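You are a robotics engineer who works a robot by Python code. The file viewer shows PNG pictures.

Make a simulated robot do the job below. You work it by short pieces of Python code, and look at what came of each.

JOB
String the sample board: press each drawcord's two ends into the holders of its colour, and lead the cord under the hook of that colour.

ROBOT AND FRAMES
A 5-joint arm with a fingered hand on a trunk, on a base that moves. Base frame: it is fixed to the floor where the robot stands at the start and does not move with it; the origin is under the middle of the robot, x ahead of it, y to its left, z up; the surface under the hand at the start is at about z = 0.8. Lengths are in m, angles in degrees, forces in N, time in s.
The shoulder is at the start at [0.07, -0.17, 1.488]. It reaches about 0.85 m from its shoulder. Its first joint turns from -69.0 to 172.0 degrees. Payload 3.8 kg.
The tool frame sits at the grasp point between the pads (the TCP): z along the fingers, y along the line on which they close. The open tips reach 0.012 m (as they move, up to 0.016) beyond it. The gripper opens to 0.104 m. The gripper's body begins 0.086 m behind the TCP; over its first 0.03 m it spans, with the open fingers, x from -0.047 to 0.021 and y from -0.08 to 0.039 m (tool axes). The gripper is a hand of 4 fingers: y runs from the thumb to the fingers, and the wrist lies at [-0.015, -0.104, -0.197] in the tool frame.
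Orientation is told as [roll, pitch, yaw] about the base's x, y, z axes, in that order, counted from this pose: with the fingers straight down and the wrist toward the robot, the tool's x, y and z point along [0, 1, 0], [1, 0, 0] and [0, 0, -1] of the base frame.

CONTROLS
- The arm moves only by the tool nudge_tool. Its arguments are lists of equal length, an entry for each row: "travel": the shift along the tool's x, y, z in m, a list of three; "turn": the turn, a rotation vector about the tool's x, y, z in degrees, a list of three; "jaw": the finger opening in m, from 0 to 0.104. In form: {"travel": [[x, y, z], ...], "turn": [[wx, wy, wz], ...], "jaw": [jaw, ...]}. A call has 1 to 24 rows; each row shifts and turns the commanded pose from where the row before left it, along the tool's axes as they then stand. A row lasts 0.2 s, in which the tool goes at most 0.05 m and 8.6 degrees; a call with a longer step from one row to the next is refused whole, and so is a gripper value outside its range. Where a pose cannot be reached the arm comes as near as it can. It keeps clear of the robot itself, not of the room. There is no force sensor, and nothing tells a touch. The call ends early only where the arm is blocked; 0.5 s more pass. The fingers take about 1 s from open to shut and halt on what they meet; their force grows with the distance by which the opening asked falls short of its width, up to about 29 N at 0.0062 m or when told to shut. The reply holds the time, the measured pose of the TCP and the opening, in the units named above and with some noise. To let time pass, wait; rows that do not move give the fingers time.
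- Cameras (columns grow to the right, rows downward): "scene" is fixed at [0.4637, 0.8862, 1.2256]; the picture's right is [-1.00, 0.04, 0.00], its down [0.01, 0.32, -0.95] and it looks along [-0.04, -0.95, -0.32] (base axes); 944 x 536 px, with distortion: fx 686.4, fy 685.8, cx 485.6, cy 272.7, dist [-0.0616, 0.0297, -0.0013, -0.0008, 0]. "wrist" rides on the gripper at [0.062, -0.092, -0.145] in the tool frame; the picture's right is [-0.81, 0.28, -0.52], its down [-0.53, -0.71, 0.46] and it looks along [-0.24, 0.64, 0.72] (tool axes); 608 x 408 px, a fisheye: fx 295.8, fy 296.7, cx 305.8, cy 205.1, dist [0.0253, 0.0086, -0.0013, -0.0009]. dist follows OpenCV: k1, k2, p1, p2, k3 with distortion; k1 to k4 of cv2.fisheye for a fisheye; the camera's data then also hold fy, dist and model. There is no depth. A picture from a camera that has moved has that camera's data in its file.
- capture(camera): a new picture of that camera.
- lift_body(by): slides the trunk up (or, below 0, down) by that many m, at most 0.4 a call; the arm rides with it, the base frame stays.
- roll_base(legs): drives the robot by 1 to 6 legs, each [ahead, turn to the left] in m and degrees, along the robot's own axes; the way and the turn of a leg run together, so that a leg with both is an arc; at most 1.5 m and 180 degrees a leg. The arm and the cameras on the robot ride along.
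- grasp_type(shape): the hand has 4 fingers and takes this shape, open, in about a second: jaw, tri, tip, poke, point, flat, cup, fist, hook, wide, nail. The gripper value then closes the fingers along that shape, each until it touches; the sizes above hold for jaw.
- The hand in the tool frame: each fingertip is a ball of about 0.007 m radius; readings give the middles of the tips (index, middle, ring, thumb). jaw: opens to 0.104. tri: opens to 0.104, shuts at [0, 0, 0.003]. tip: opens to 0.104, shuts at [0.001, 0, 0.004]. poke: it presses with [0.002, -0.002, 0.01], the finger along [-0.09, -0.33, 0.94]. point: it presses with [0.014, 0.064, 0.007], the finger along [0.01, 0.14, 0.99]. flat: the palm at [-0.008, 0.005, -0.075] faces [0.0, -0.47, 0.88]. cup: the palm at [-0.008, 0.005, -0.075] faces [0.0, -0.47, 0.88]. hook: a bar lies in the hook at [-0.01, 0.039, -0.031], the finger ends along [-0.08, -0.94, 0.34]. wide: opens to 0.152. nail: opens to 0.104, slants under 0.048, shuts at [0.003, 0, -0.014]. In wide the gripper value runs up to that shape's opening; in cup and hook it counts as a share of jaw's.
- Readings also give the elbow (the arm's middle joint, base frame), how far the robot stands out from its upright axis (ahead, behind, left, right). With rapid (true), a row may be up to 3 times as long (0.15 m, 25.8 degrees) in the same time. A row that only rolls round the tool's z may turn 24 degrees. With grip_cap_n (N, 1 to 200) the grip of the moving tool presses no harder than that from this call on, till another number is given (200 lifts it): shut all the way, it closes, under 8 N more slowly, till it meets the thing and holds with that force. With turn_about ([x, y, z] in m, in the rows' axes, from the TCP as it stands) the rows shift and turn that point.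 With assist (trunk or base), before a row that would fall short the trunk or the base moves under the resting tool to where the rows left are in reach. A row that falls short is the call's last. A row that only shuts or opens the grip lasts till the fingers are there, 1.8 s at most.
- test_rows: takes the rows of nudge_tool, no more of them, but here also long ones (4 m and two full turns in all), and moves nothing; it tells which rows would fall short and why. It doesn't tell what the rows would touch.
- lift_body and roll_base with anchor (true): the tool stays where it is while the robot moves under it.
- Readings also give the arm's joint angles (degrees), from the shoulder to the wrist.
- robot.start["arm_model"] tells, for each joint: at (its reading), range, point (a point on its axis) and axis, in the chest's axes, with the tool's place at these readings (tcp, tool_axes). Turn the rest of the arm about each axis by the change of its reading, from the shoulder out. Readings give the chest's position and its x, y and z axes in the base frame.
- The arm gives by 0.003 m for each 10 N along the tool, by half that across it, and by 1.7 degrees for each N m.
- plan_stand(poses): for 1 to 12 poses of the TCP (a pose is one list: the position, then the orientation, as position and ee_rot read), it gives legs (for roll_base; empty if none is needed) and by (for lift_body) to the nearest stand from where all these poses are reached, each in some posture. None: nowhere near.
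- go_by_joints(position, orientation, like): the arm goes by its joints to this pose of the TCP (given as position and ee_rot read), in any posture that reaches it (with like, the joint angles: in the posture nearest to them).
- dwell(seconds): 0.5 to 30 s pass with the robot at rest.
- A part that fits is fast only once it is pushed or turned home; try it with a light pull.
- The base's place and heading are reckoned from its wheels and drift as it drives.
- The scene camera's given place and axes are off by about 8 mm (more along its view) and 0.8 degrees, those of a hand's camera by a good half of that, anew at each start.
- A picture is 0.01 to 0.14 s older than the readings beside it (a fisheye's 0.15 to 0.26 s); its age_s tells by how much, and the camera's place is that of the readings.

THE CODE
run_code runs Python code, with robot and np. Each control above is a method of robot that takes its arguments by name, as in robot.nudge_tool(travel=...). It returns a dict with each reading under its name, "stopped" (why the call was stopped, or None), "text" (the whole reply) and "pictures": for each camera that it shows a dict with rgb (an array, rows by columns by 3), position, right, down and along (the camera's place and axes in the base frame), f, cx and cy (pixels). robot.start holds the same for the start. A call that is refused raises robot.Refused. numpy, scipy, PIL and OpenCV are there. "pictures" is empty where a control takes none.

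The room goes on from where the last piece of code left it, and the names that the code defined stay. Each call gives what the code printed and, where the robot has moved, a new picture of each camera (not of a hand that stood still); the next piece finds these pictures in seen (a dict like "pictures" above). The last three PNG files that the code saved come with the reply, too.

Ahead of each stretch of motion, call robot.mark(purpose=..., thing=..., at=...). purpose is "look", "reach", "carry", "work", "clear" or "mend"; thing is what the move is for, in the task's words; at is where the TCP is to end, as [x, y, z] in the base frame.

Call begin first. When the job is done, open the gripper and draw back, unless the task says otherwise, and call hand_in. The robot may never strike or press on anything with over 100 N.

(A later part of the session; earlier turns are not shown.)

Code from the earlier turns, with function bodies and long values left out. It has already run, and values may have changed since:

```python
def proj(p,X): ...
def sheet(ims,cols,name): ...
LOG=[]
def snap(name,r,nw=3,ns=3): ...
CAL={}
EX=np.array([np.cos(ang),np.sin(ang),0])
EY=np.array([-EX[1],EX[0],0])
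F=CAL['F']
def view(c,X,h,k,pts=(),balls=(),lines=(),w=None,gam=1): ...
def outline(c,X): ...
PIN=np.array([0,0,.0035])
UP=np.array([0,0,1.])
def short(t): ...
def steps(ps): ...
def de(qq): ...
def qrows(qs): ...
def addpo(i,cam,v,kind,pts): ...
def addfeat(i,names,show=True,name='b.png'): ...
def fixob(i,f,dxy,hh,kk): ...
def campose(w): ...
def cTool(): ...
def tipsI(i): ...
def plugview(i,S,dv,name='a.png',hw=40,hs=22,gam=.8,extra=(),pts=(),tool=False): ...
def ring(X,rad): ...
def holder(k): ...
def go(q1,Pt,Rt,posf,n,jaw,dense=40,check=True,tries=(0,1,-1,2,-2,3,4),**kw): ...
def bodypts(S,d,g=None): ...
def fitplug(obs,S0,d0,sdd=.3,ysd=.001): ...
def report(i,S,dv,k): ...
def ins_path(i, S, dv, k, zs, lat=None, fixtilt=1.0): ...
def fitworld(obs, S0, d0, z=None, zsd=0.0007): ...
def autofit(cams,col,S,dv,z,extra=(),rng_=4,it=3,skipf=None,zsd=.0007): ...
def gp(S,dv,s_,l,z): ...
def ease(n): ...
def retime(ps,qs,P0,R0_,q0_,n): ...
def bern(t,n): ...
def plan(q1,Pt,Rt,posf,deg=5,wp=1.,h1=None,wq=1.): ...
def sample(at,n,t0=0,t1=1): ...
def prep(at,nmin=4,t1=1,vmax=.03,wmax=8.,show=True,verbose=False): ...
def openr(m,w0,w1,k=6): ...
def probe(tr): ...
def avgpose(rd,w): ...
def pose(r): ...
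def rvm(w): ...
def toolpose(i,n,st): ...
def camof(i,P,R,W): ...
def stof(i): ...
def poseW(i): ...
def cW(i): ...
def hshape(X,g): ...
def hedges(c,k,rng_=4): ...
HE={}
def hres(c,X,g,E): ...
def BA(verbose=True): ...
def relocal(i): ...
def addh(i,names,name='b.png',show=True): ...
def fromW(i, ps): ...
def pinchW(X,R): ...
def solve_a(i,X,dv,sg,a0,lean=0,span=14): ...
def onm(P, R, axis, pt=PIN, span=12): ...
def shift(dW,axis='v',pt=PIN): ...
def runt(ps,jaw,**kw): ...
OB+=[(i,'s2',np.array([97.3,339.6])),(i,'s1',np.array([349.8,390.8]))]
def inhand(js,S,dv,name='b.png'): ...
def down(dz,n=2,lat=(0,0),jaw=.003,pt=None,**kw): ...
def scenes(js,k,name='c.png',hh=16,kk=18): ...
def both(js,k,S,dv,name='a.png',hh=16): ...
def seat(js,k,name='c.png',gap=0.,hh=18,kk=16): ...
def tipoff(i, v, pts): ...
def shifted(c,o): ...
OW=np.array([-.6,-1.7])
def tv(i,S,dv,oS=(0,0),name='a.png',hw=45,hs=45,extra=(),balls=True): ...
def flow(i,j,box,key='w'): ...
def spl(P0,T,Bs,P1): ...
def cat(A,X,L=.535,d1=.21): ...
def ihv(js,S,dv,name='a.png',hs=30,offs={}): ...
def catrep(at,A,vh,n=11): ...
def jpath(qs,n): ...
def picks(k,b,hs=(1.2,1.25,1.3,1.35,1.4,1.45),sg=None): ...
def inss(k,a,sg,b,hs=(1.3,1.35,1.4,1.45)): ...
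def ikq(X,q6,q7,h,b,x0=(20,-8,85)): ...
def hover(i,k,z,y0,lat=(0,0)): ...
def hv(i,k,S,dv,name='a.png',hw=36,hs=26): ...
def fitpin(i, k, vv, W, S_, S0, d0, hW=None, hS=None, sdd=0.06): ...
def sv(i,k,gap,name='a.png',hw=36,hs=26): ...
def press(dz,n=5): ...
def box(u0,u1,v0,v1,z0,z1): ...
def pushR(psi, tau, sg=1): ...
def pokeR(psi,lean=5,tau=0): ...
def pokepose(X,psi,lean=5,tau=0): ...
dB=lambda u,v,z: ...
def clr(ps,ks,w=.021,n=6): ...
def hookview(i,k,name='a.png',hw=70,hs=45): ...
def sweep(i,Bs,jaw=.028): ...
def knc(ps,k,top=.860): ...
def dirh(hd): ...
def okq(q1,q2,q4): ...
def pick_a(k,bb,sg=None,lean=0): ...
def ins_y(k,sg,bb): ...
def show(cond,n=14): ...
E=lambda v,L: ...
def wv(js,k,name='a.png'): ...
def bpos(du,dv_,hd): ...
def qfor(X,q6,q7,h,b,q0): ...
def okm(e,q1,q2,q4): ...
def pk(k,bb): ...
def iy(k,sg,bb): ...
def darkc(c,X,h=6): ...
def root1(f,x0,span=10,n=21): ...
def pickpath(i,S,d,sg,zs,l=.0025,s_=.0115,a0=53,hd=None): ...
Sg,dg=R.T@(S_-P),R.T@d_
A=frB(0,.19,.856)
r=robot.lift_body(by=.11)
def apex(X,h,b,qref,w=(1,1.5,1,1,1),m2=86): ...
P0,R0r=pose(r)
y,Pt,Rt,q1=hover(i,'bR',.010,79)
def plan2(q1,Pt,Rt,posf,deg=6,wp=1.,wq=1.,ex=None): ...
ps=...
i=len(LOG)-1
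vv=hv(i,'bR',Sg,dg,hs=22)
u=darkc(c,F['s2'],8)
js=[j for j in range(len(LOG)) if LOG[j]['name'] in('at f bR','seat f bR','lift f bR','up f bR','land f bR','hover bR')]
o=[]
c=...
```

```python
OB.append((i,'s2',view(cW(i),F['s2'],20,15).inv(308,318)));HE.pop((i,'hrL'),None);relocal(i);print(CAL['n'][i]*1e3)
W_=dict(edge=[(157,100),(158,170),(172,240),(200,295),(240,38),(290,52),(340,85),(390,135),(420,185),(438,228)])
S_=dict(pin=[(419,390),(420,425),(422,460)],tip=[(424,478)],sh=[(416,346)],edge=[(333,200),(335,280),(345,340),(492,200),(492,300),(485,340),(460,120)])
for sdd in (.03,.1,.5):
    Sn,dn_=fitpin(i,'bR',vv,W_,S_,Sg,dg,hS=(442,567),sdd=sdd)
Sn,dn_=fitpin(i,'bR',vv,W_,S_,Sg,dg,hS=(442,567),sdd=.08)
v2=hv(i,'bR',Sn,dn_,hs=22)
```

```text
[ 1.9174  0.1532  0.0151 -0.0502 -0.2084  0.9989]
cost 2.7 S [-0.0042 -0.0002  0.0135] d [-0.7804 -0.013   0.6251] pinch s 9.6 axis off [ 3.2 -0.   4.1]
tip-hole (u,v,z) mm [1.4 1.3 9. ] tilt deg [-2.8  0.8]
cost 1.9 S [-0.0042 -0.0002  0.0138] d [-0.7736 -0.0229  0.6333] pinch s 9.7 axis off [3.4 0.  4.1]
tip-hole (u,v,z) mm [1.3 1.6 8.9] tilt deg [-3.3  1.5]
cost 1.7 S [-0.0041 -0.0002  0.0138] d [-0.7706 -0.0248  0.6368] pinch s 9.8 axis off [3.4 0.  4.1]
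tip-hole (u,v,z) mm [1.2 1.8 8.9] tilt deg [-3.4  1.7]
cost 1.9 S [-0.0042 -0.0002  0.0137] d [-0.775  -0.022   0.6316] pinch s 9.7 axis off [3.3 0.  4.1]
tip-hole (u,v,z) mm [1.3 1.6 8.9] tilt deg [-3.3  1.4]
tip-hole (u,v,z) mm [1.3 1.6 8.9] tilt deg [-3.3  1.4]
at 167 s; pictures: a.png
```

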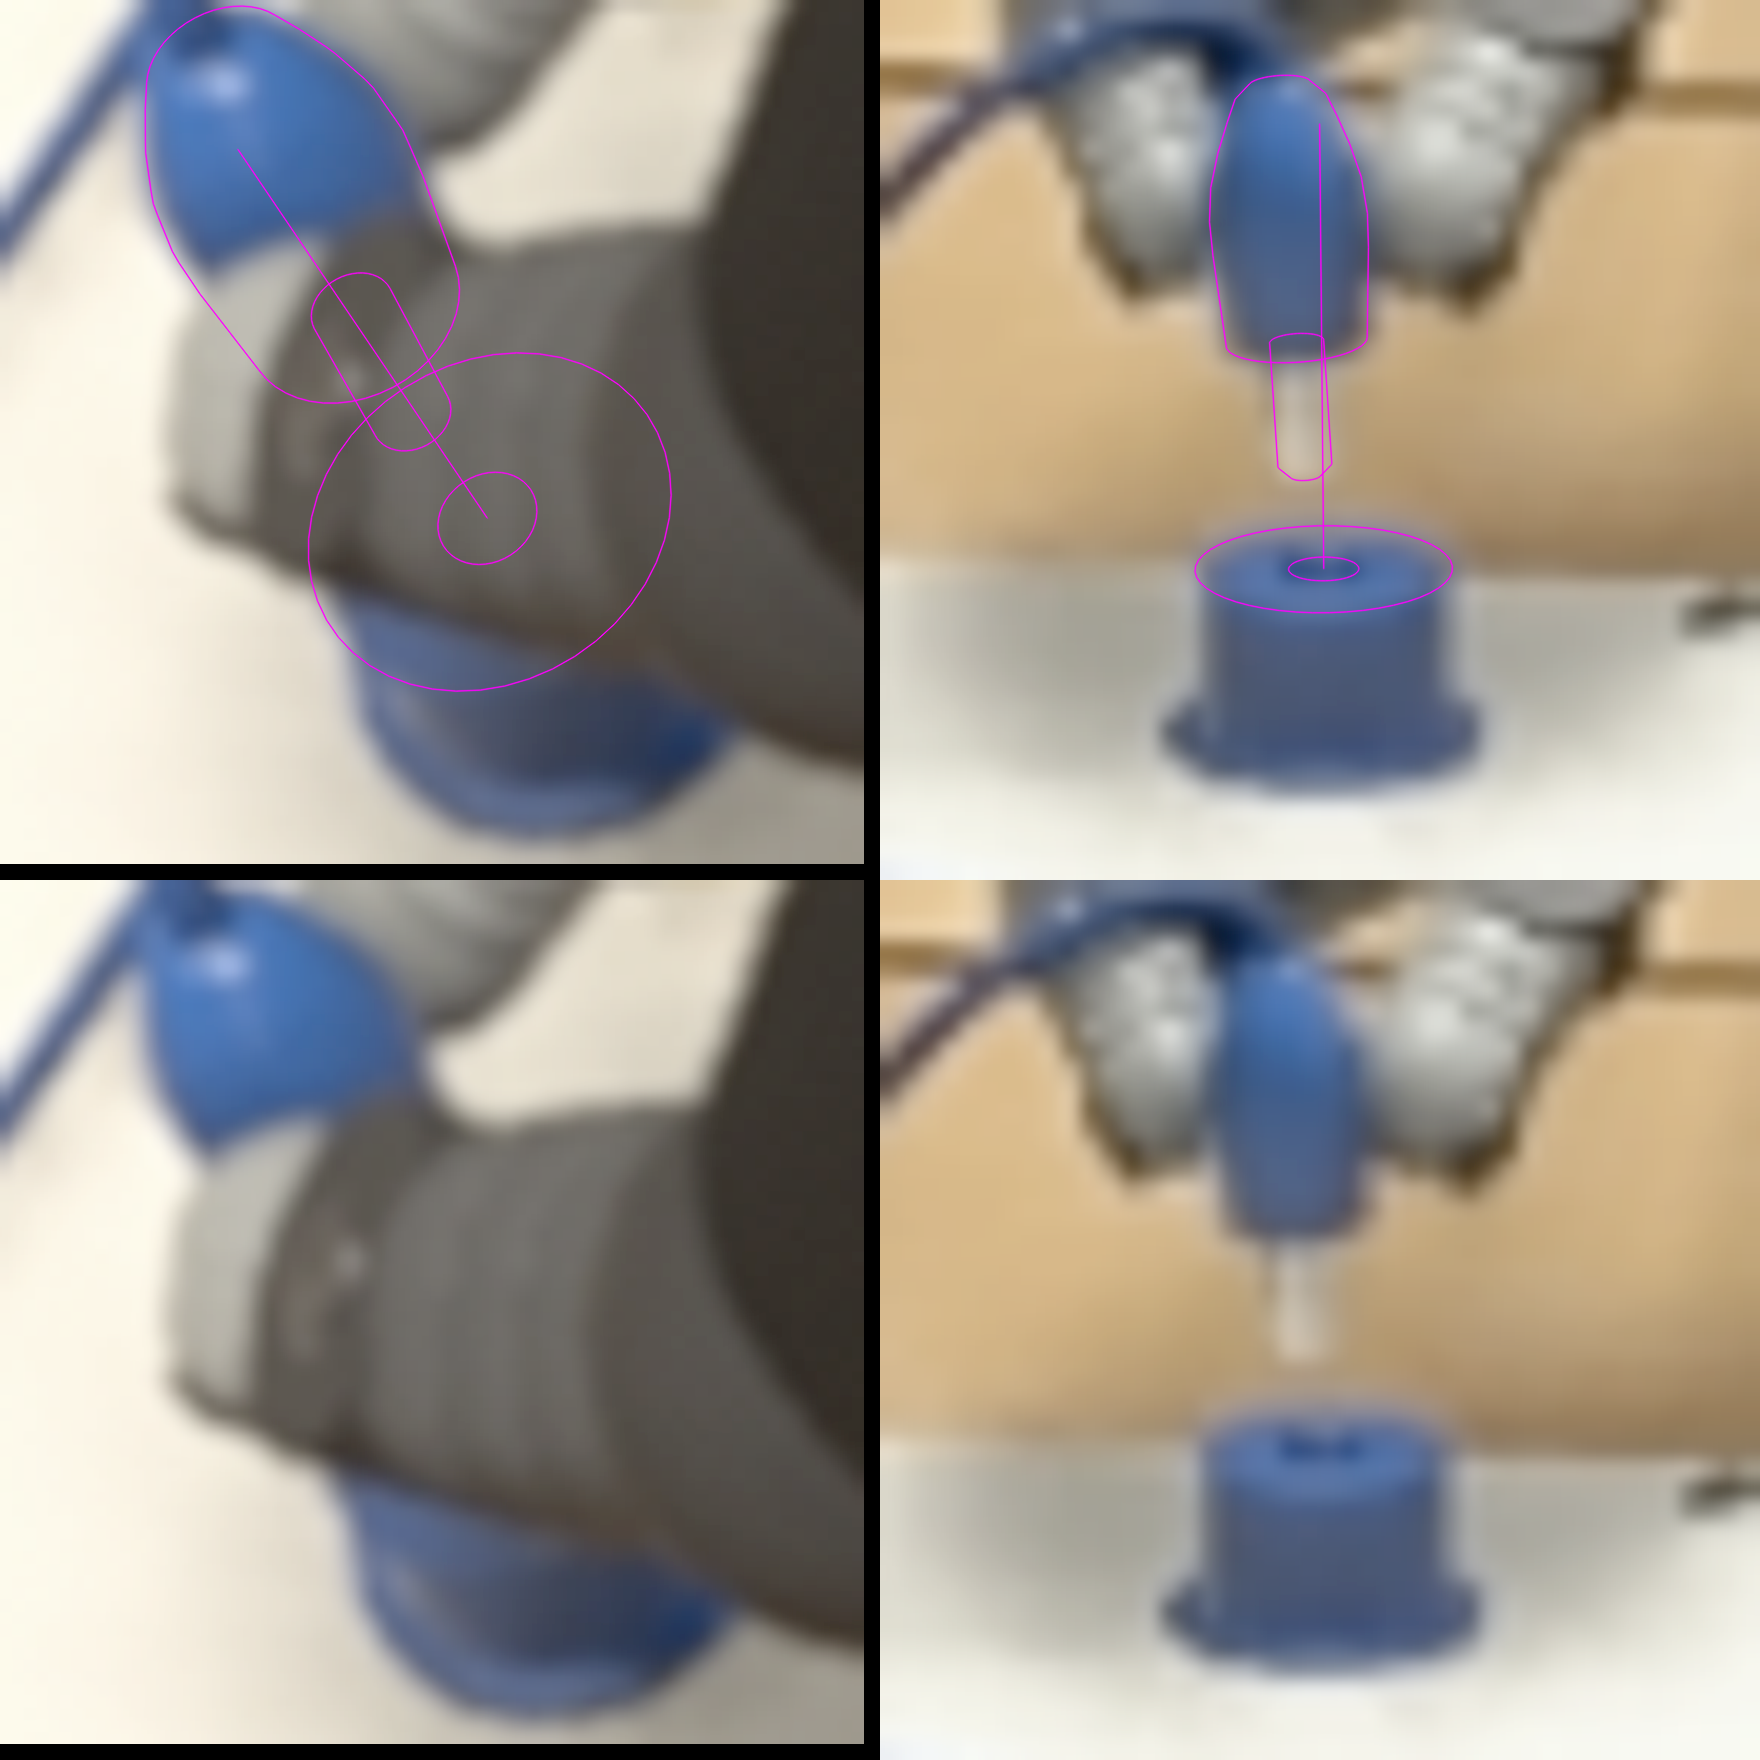

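```python
Sg,dg=Sn,dn_
robot.mark(purpose='work',thing='blue drawcord, right end into its holder',at=[float(x) for x in pose(r)[0]-[0,0,.021]])
ps=ins_path(i,Sg,dg,'bR',[.006,.003,.0005,-.0015],lat=[.8,1,1,1],fixtilt=.6);print(steps(ps));knc(ps,'yR')
runt(ps+ps[-1:],0.)
snap('mouth bR',r,4,4);i=len(LOG)-1
addh(i,['hbR','hrR'],show=False)
vv=hv(i,'bR',Sg,dg,hs=22);print(r['fingertips'])
```

```text
(np.float64(0.0034), np.float64(2.01))
yR [18. 18. 18. 18.]
t 168.5 stopped None P [ 0.4191 -0.2241  0.8519] B [-0.0628 -0.1985  0.8519] e [51.4, -0.2, -12.6] w 0.0047 q [-27.7  53.2  55.9  30.6 118.8] h 1.3545
["joints allow a turn about the tool's z of: [10.0, -10.0]"]
  err mm [ 1.   0.2 -0.1] deg [-0.01 -0.35  0.08]
88 n [ 1.6 -0.   0.   0.   0.2  0.3] {'hbR': 16, 'hrR': 30}
tip-hole (u,v,z) mm [ 0.8  0.2 -1.6] tilt deg [-1.   0.6]
[[0.0011, 0.0093, 0.0046], [-0.0081, -0.0029, -0.0584], [-0.0252, -0.0049, -0.0657], [0.001, -0.012, 0.0024]]
at 169 s; pictures: scene, wrist, a.png
```

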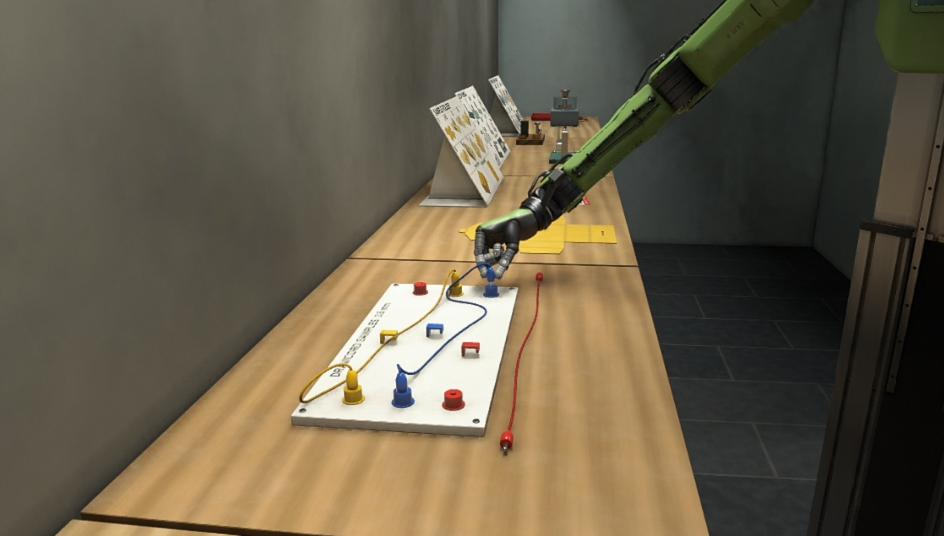

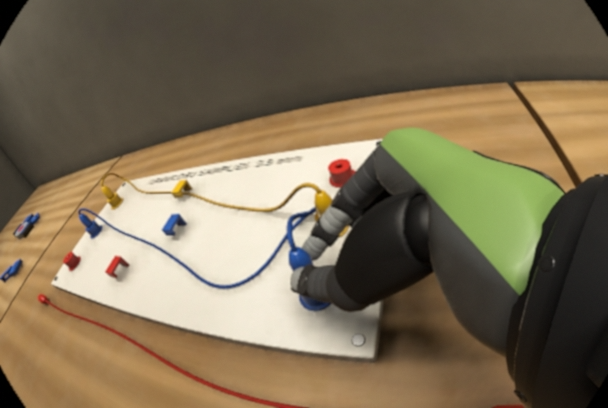

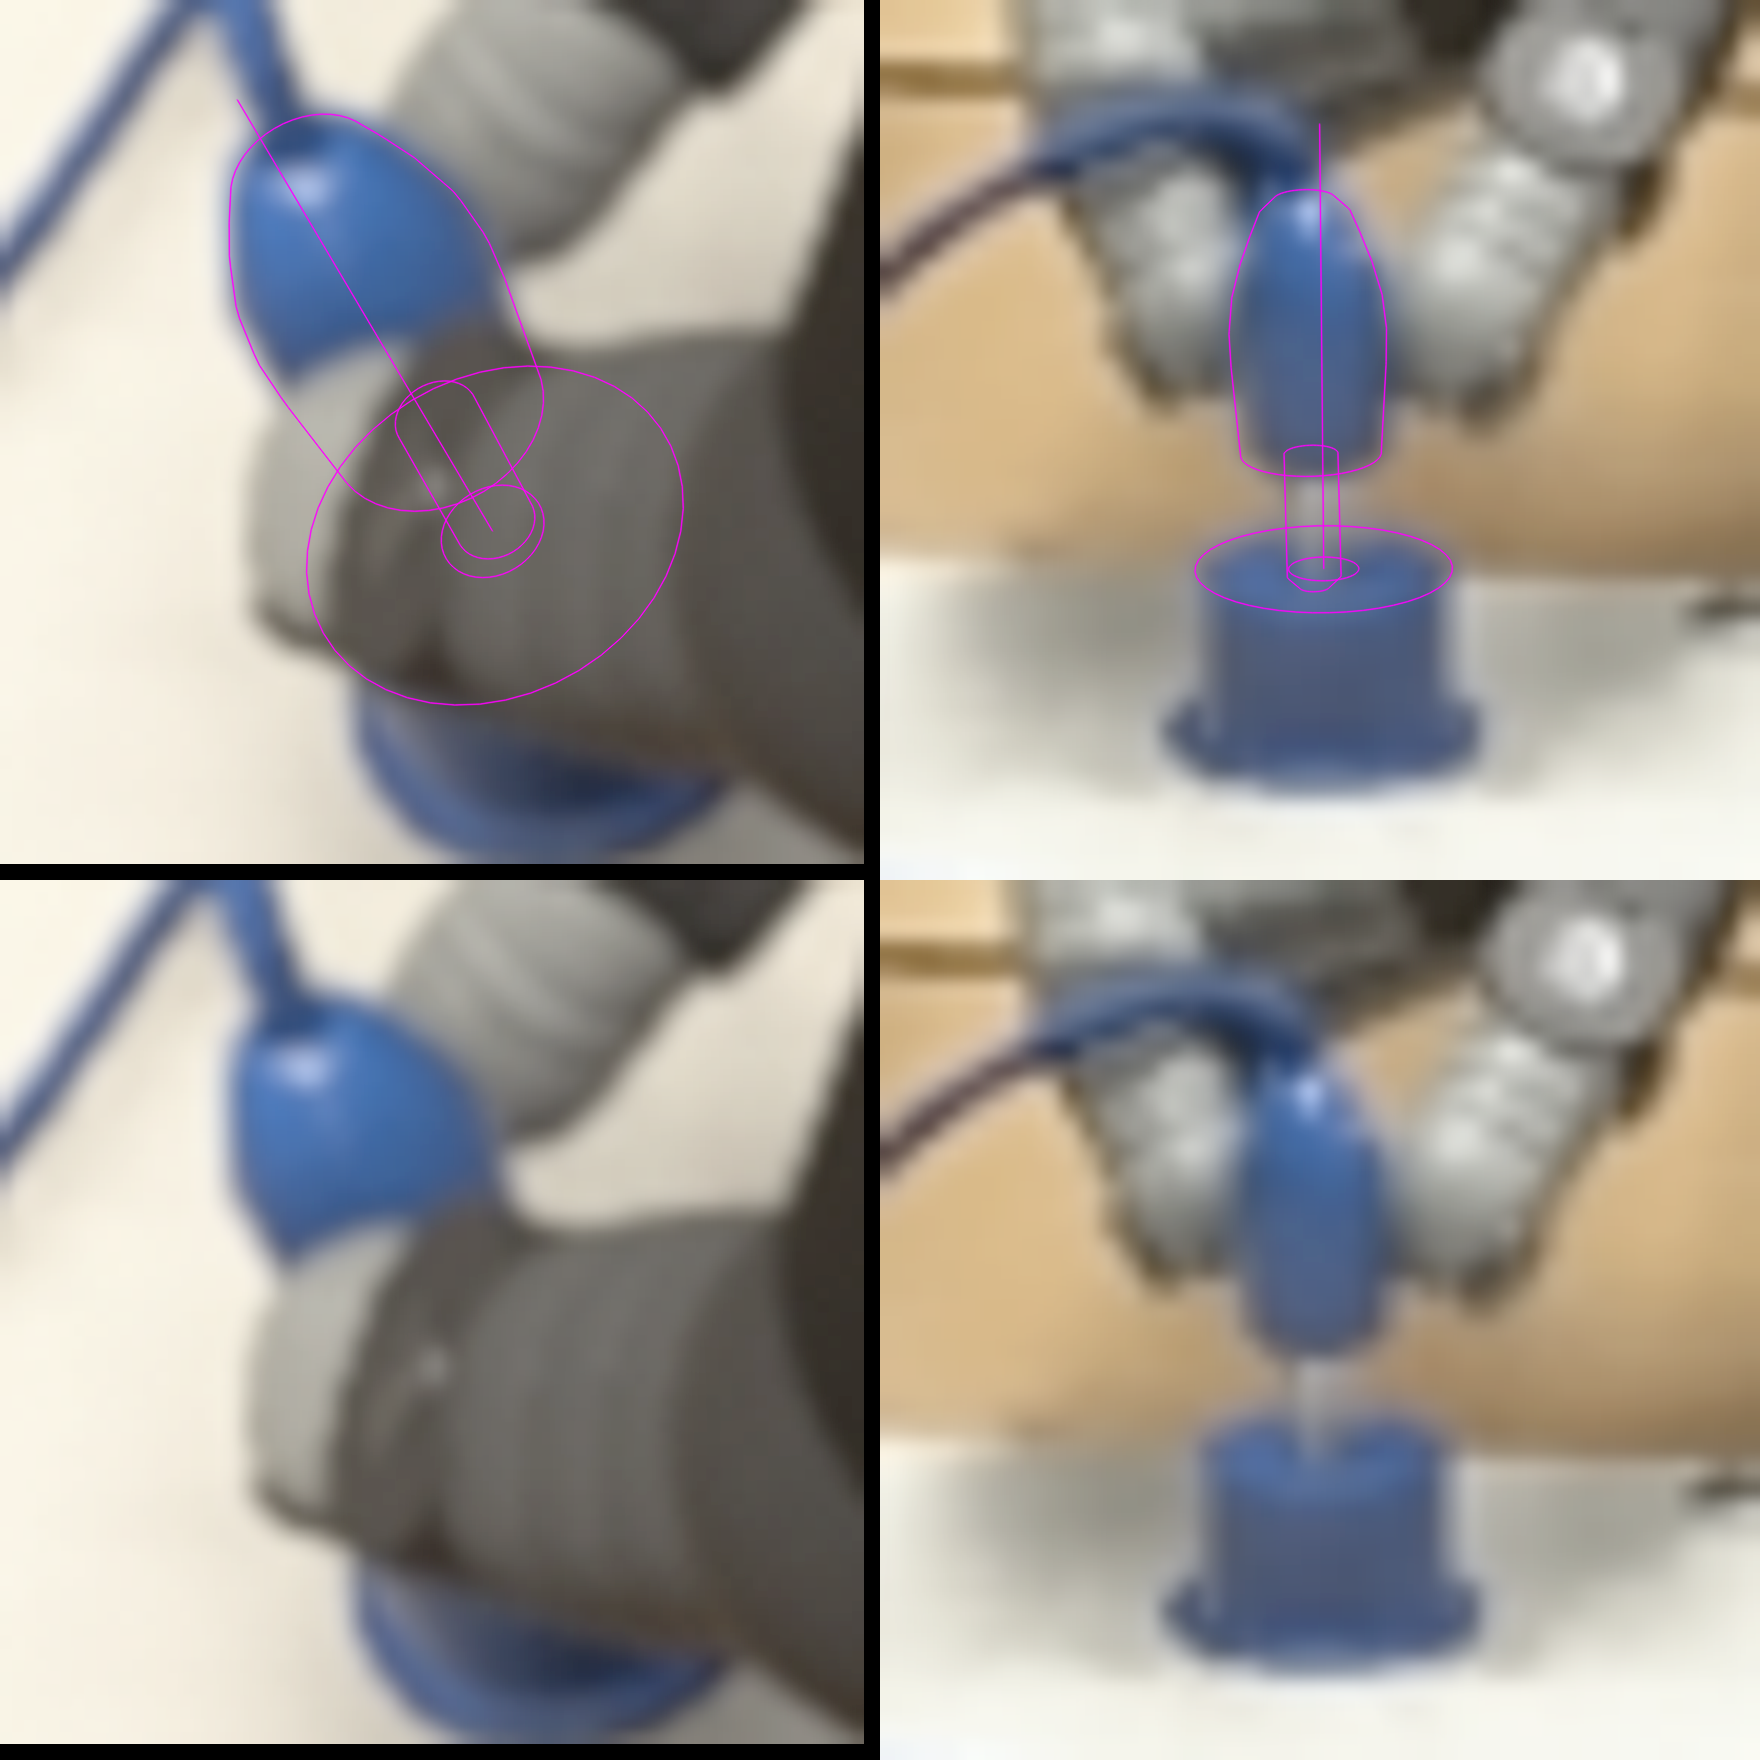

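```python
ps=shift([(-.0007*EX)*min(1,2*t)-UP*.0045*t for t in (1/3,2/3,1,1)],pt=Sg+dg*.012);runt(ps,0.,grip_cap_n=8)
snap('dip bR',r,4,4);i=len(LOG)-1
addh(i,['hbR','hrR'],show=False)
vv=hv(i,'bR',Sg,dg,hs=22);print(r['fingertips'])
```

```text
turns [-0.2 -0.4 -0.7 -0.7]
t 169.8 stopped None P [ 0.4198 -0.2238  0.8477] B [-0.0623 -0.198   0.8477] e [51.4, 0.1, -13.0] w 0.0079 q [-27.7  53.1  56.1  30.  119.2] h 1.3524
["joints allow a turn about the tool's z of: [10.0, -10.0]"]
  err mm [1.4 0.2 0.3] deg [0.08 0.31 0.16]
89 n [ 0.5 -0.   2.1 -0.1 -0.7  0.1] {'hbR': 16, 'hrR': 34}
tip-hole (u,v,z) mm [ 0.2  0.5 -3.8] tilt deg [-1.3  0.6]
[[0.0007, 0.01, 0.0039], [-0.0081, -0.0029, -0.0584], [-0.0252, -0.0049, -0.0657], [0.001, -0.012, 0.0024]]
at 170 s; pictures: scene, wrist, a.png
```

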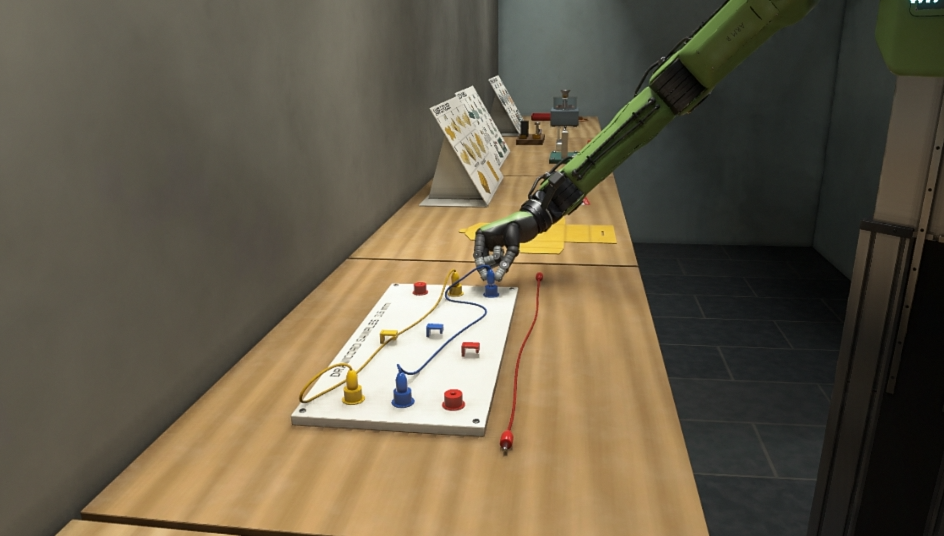

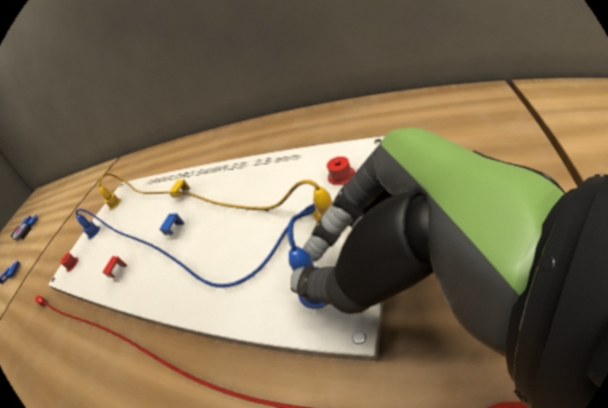

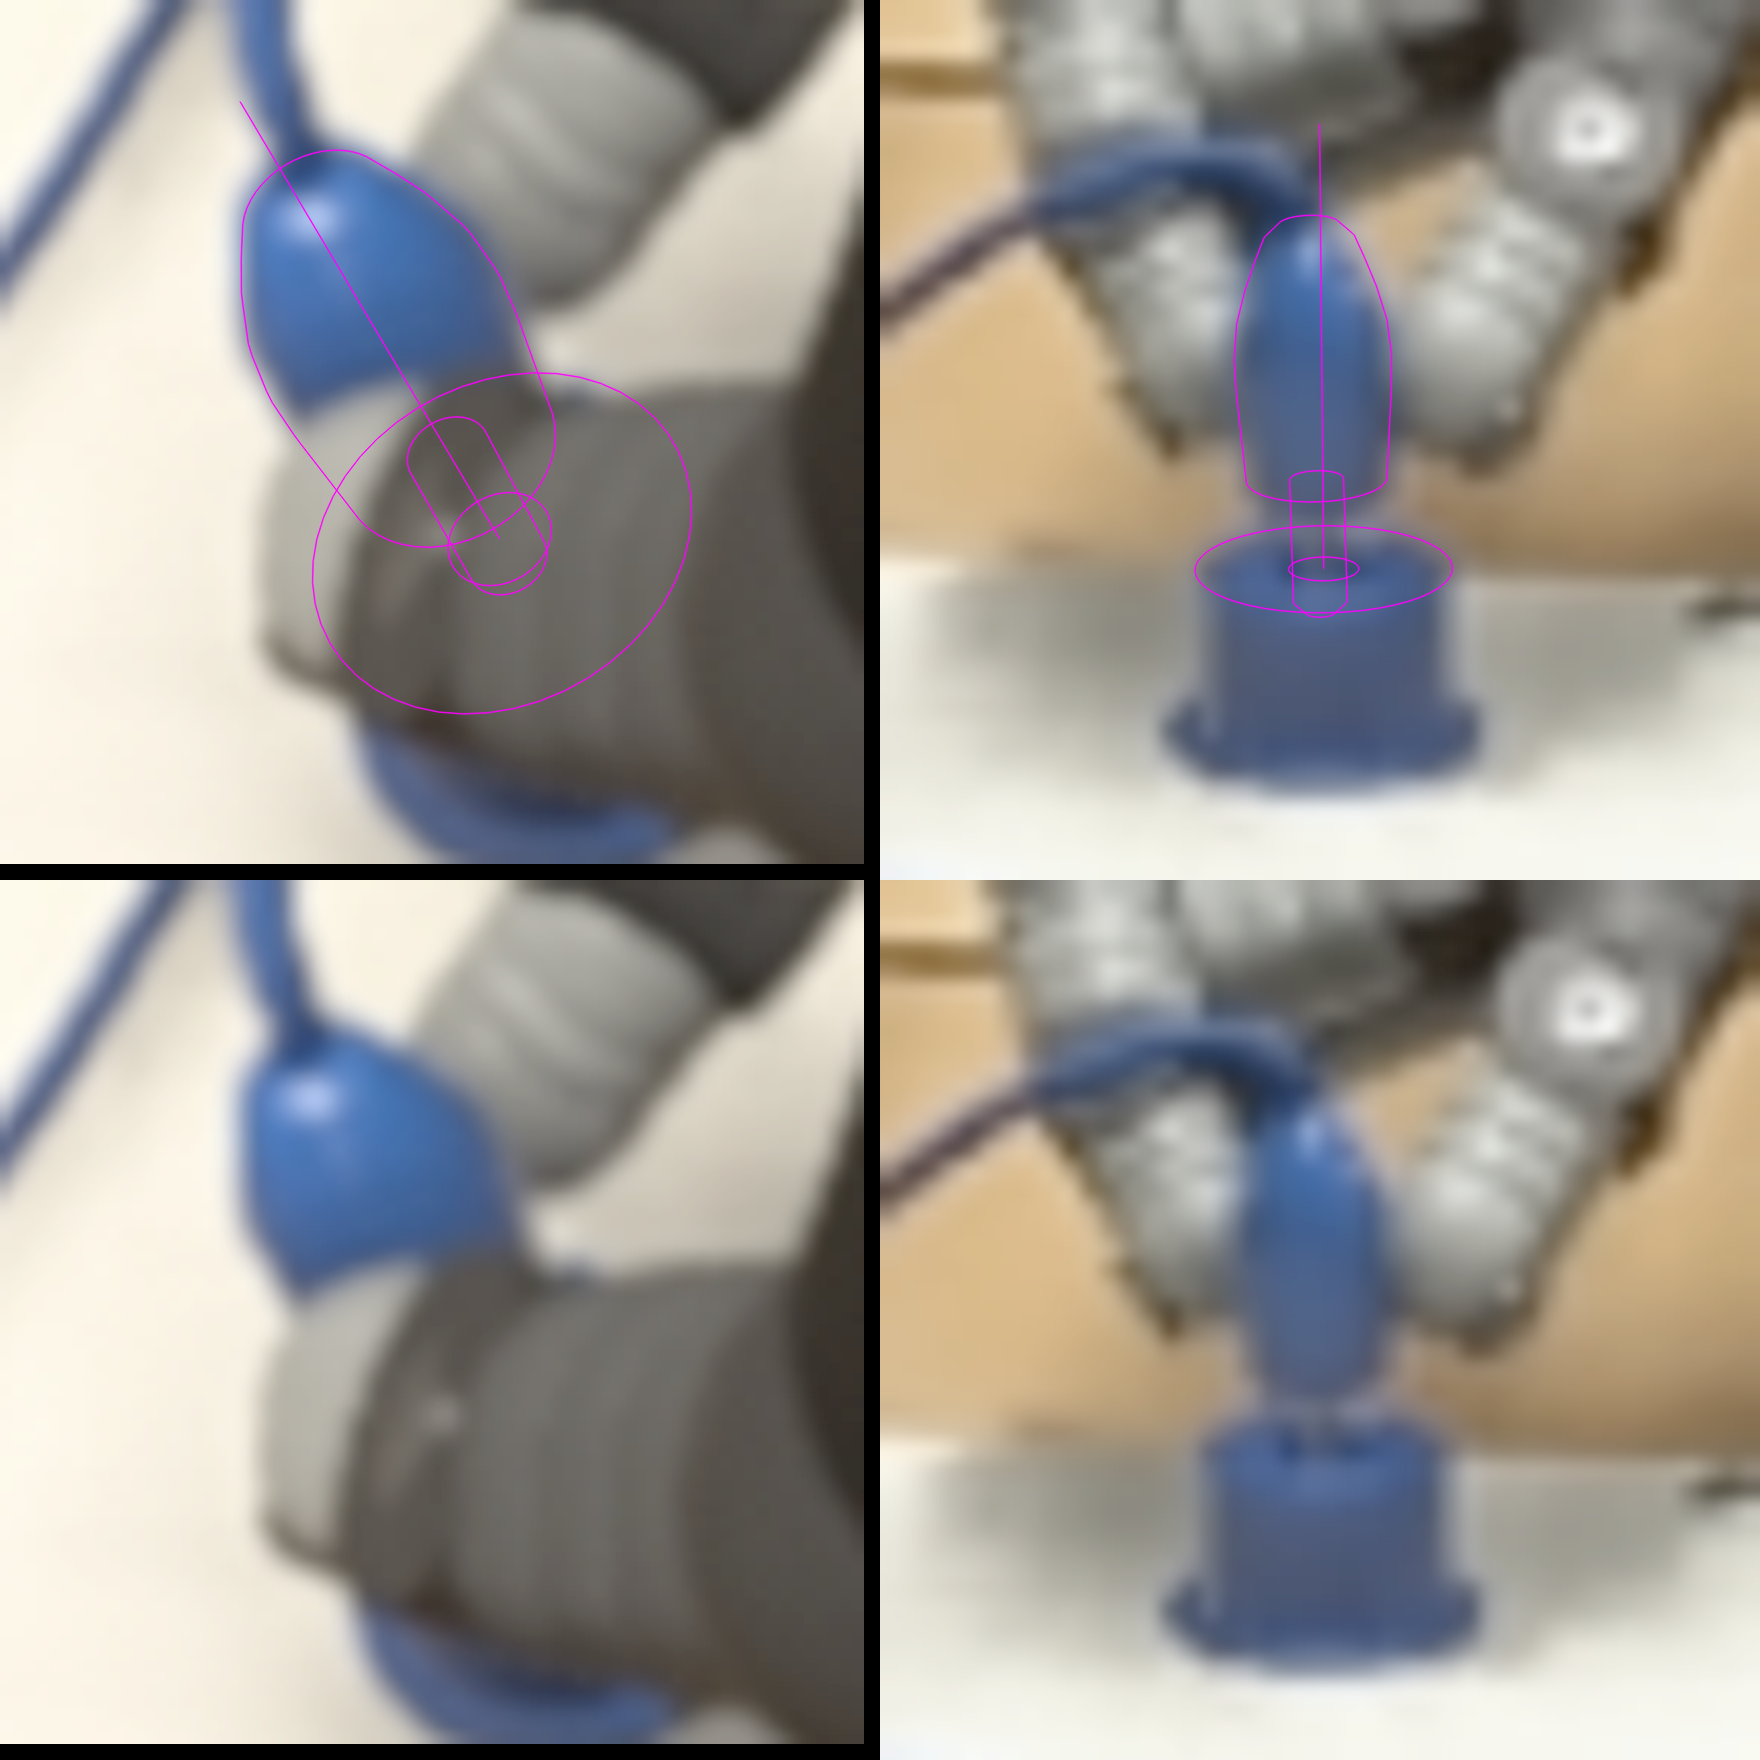

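```python
def dn2(dz,lat=(0,0),n=3,**kw):
    ps=shift([(lat[0]*EX+lat[1]*EY)*min(1,1.5*t)-UP*dz*t for t in list(np.arange(1,n+1)/n)+[1]],pt=Sg+dg*.012);return runt(ps,0.,**kw)
dn2(.0055,(-.001,.0004),grip_cap_n=15)
snap('dip2 bR',r,4,4);i=len(LOG)-1
addh(i,['hbR','hrR'],show=False)
vv=hv(i,'bR',Sg,dg,hs=22);print(r['fingertips'])
```

```text
turns [-0.2 -0.5 -0.8 -0.8]
t 170.8 stopped None P [ 0.4163 -0.2238  0.8444] B [-0.0657 -0.1986  0.8444] e [51.5, -0.3, -13.9] w 0.0064 q [-26.8  51.8  55.   30.3 118.1] h 1.3546
["joints allow a turn about the tool's z of: [10.0, -10.0]"]
  err mm [-2.4 -0.6  2.2] deg [ 0.09 -0.36  0.07]
90 n [ 2.  -0.2 -0.2  0.3  1.2  1.6] {'hbR': 13, 'hrR': 30}
tip-hole (u,v,z) mm [-1.5  0.1 -9.3] tilt deg [-1.   0.8]
[[0.0059, 0.0096, 0.0036], [-0.0081, -0.0029, -0.0584], [-0.0252, -0.0049, -0.0657], [0.0013, -0.0123, 0.0024]]
at 171 s; pictures: scene, wrist, a.png
```

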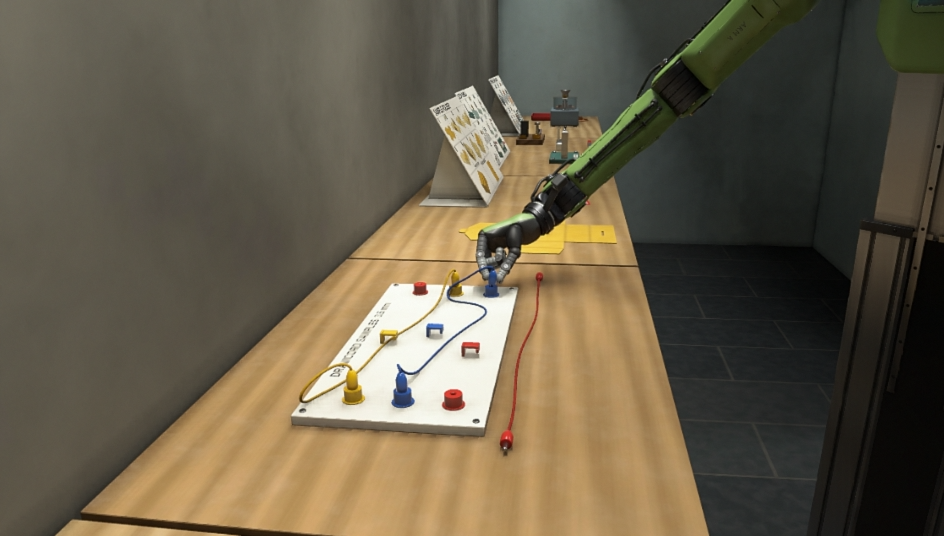

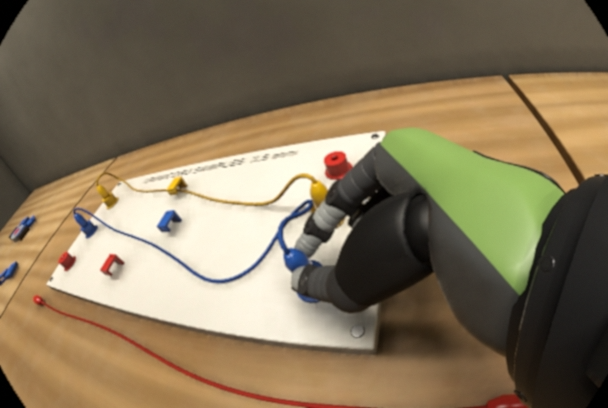

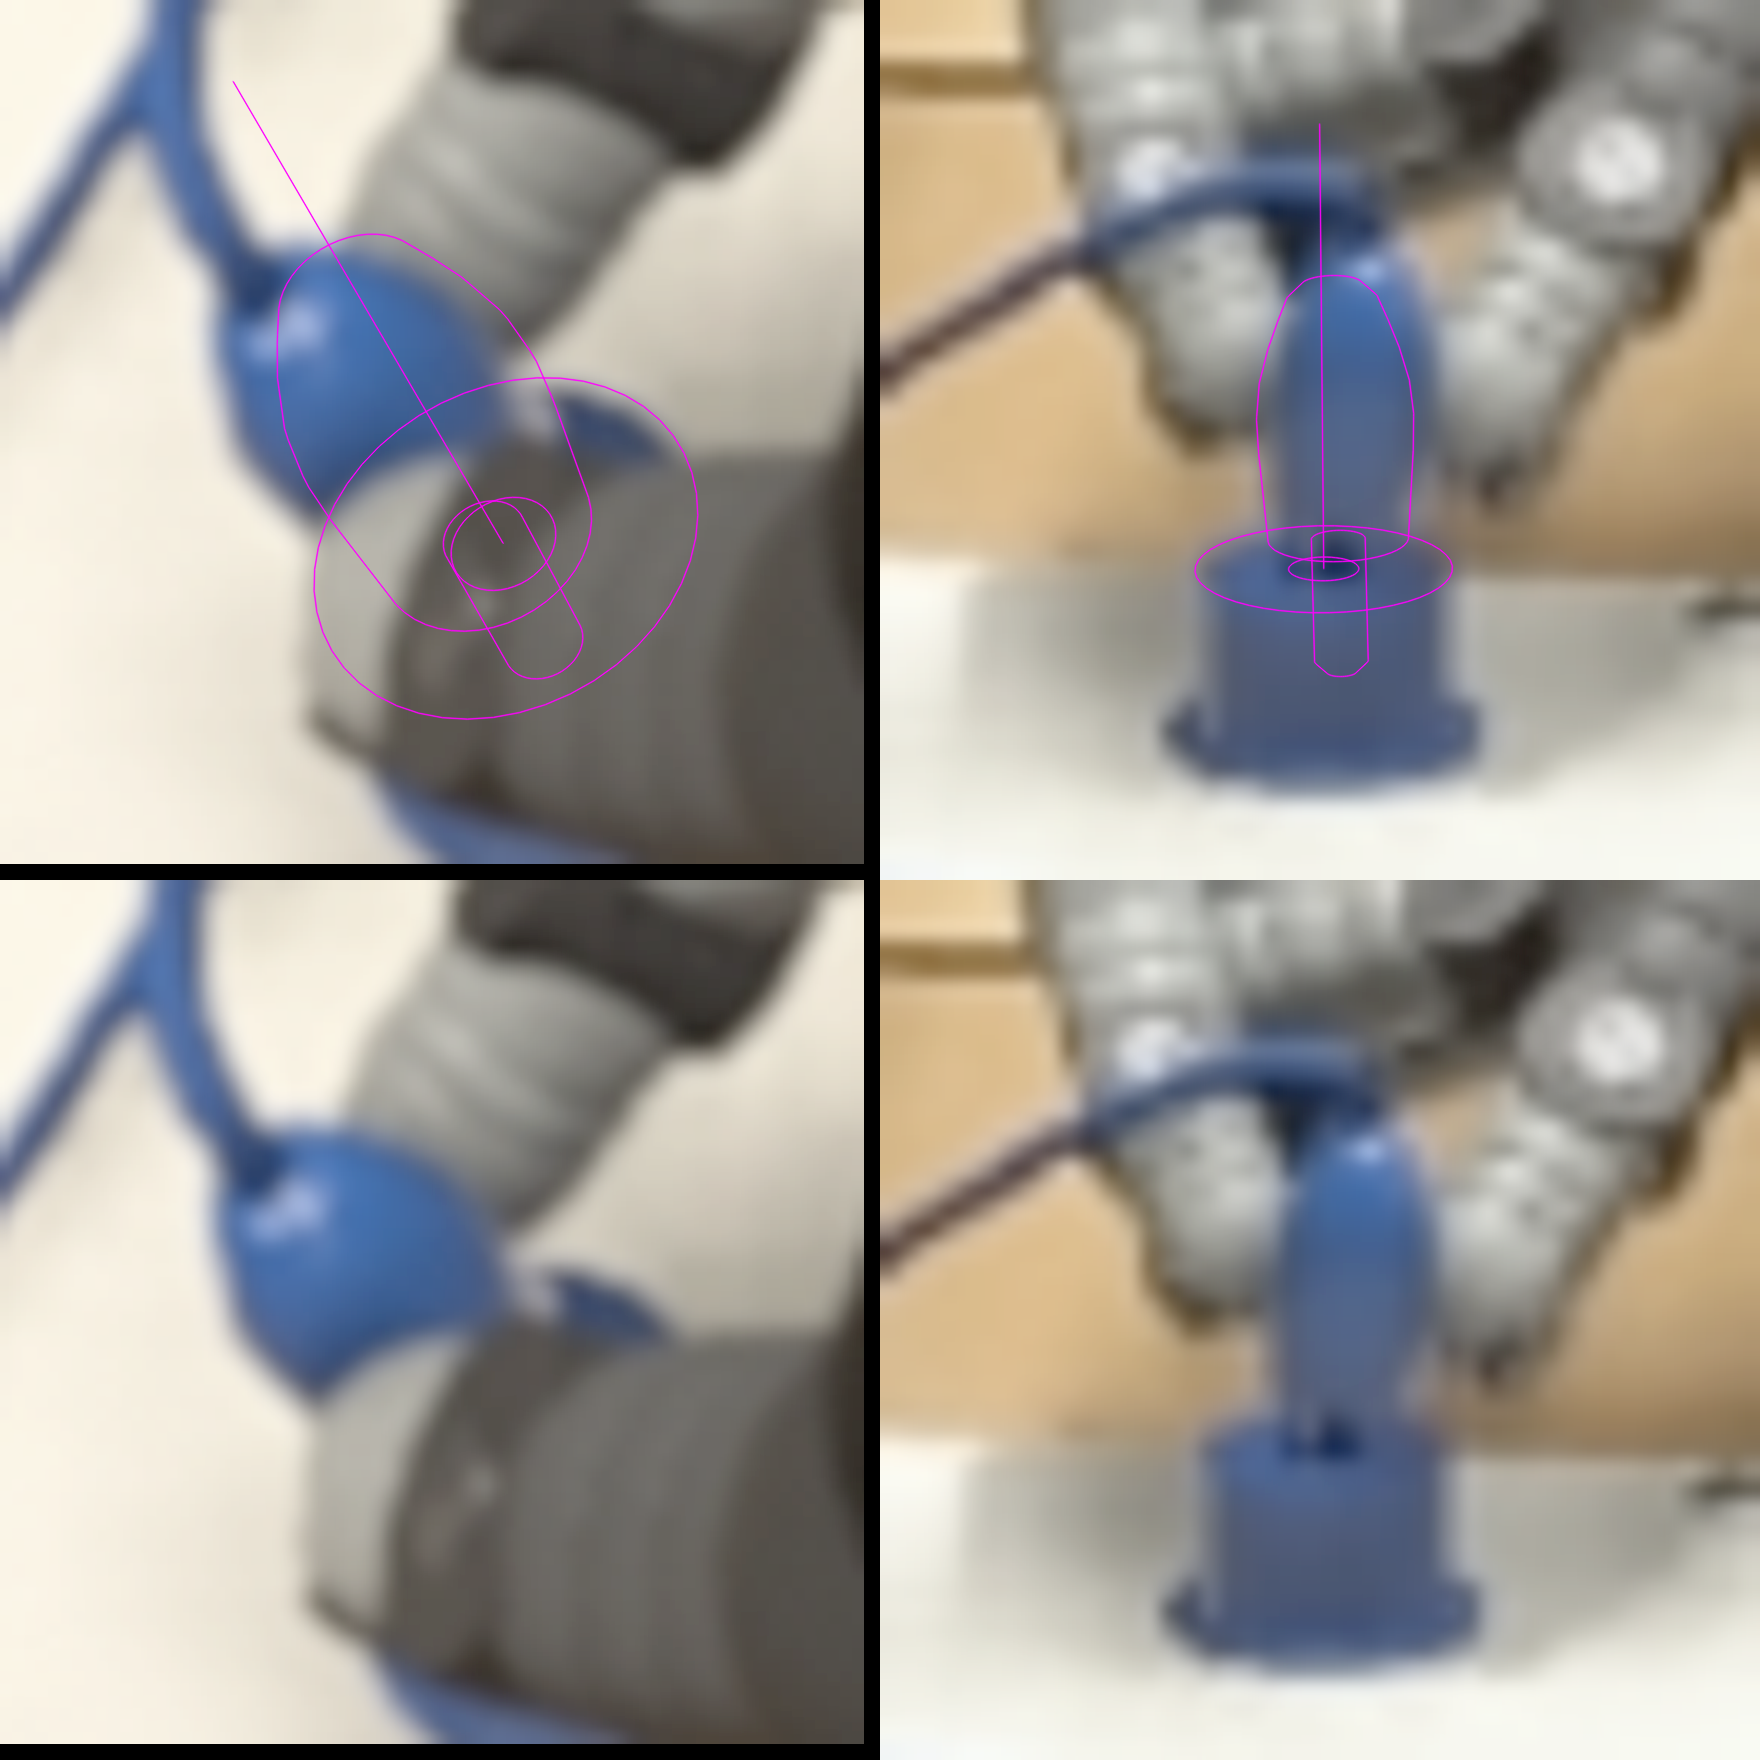

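```python
ps=shift([EX*.001+UP*.002,EX*.0012+UP*.003,EX*.0012+UP*.003,EX*.0012+UP*.003,EX*.0012+UP*.003],pt=PIN);runt(ps,[0,0,.025,.025,.025])
snap('open bR',r,4,4);i=len(LOG)-1
addh(i,['hbR','hrR'],show=False)
vv=sv(i,'bR',.006,hs=22)
```

```text
turns [0.2 0.3 0.3 0.3 0.3]
t 172.9 stopped None P [ 0.4191 -0.2229  0.8457] B [-0.0631 -0.1973  0.8457] e [51.5, -0.1, -13.8] w 0.023 q [-26.9  52.1  55.3  29.9 118.4] h 1.3553
["joints allow a turn about the tool's z of: [10.0, -10.0]"]
  err mm [ 1.6  1.1 -1.7] deg [-0.05  0.14 -0.33]
91 n [ 0.6 -0.8 -0.6 -0.   0.2  1.6] {'hbR': 8, 'hrR': 36}
pinch-hole [-0.2 -5.1 13.3] [-0.0003, 0.0203, 0.0041] [-0.0002, -0.0209, 0.0025]
at 173 s; pictures: scene, wrist, a.png
```

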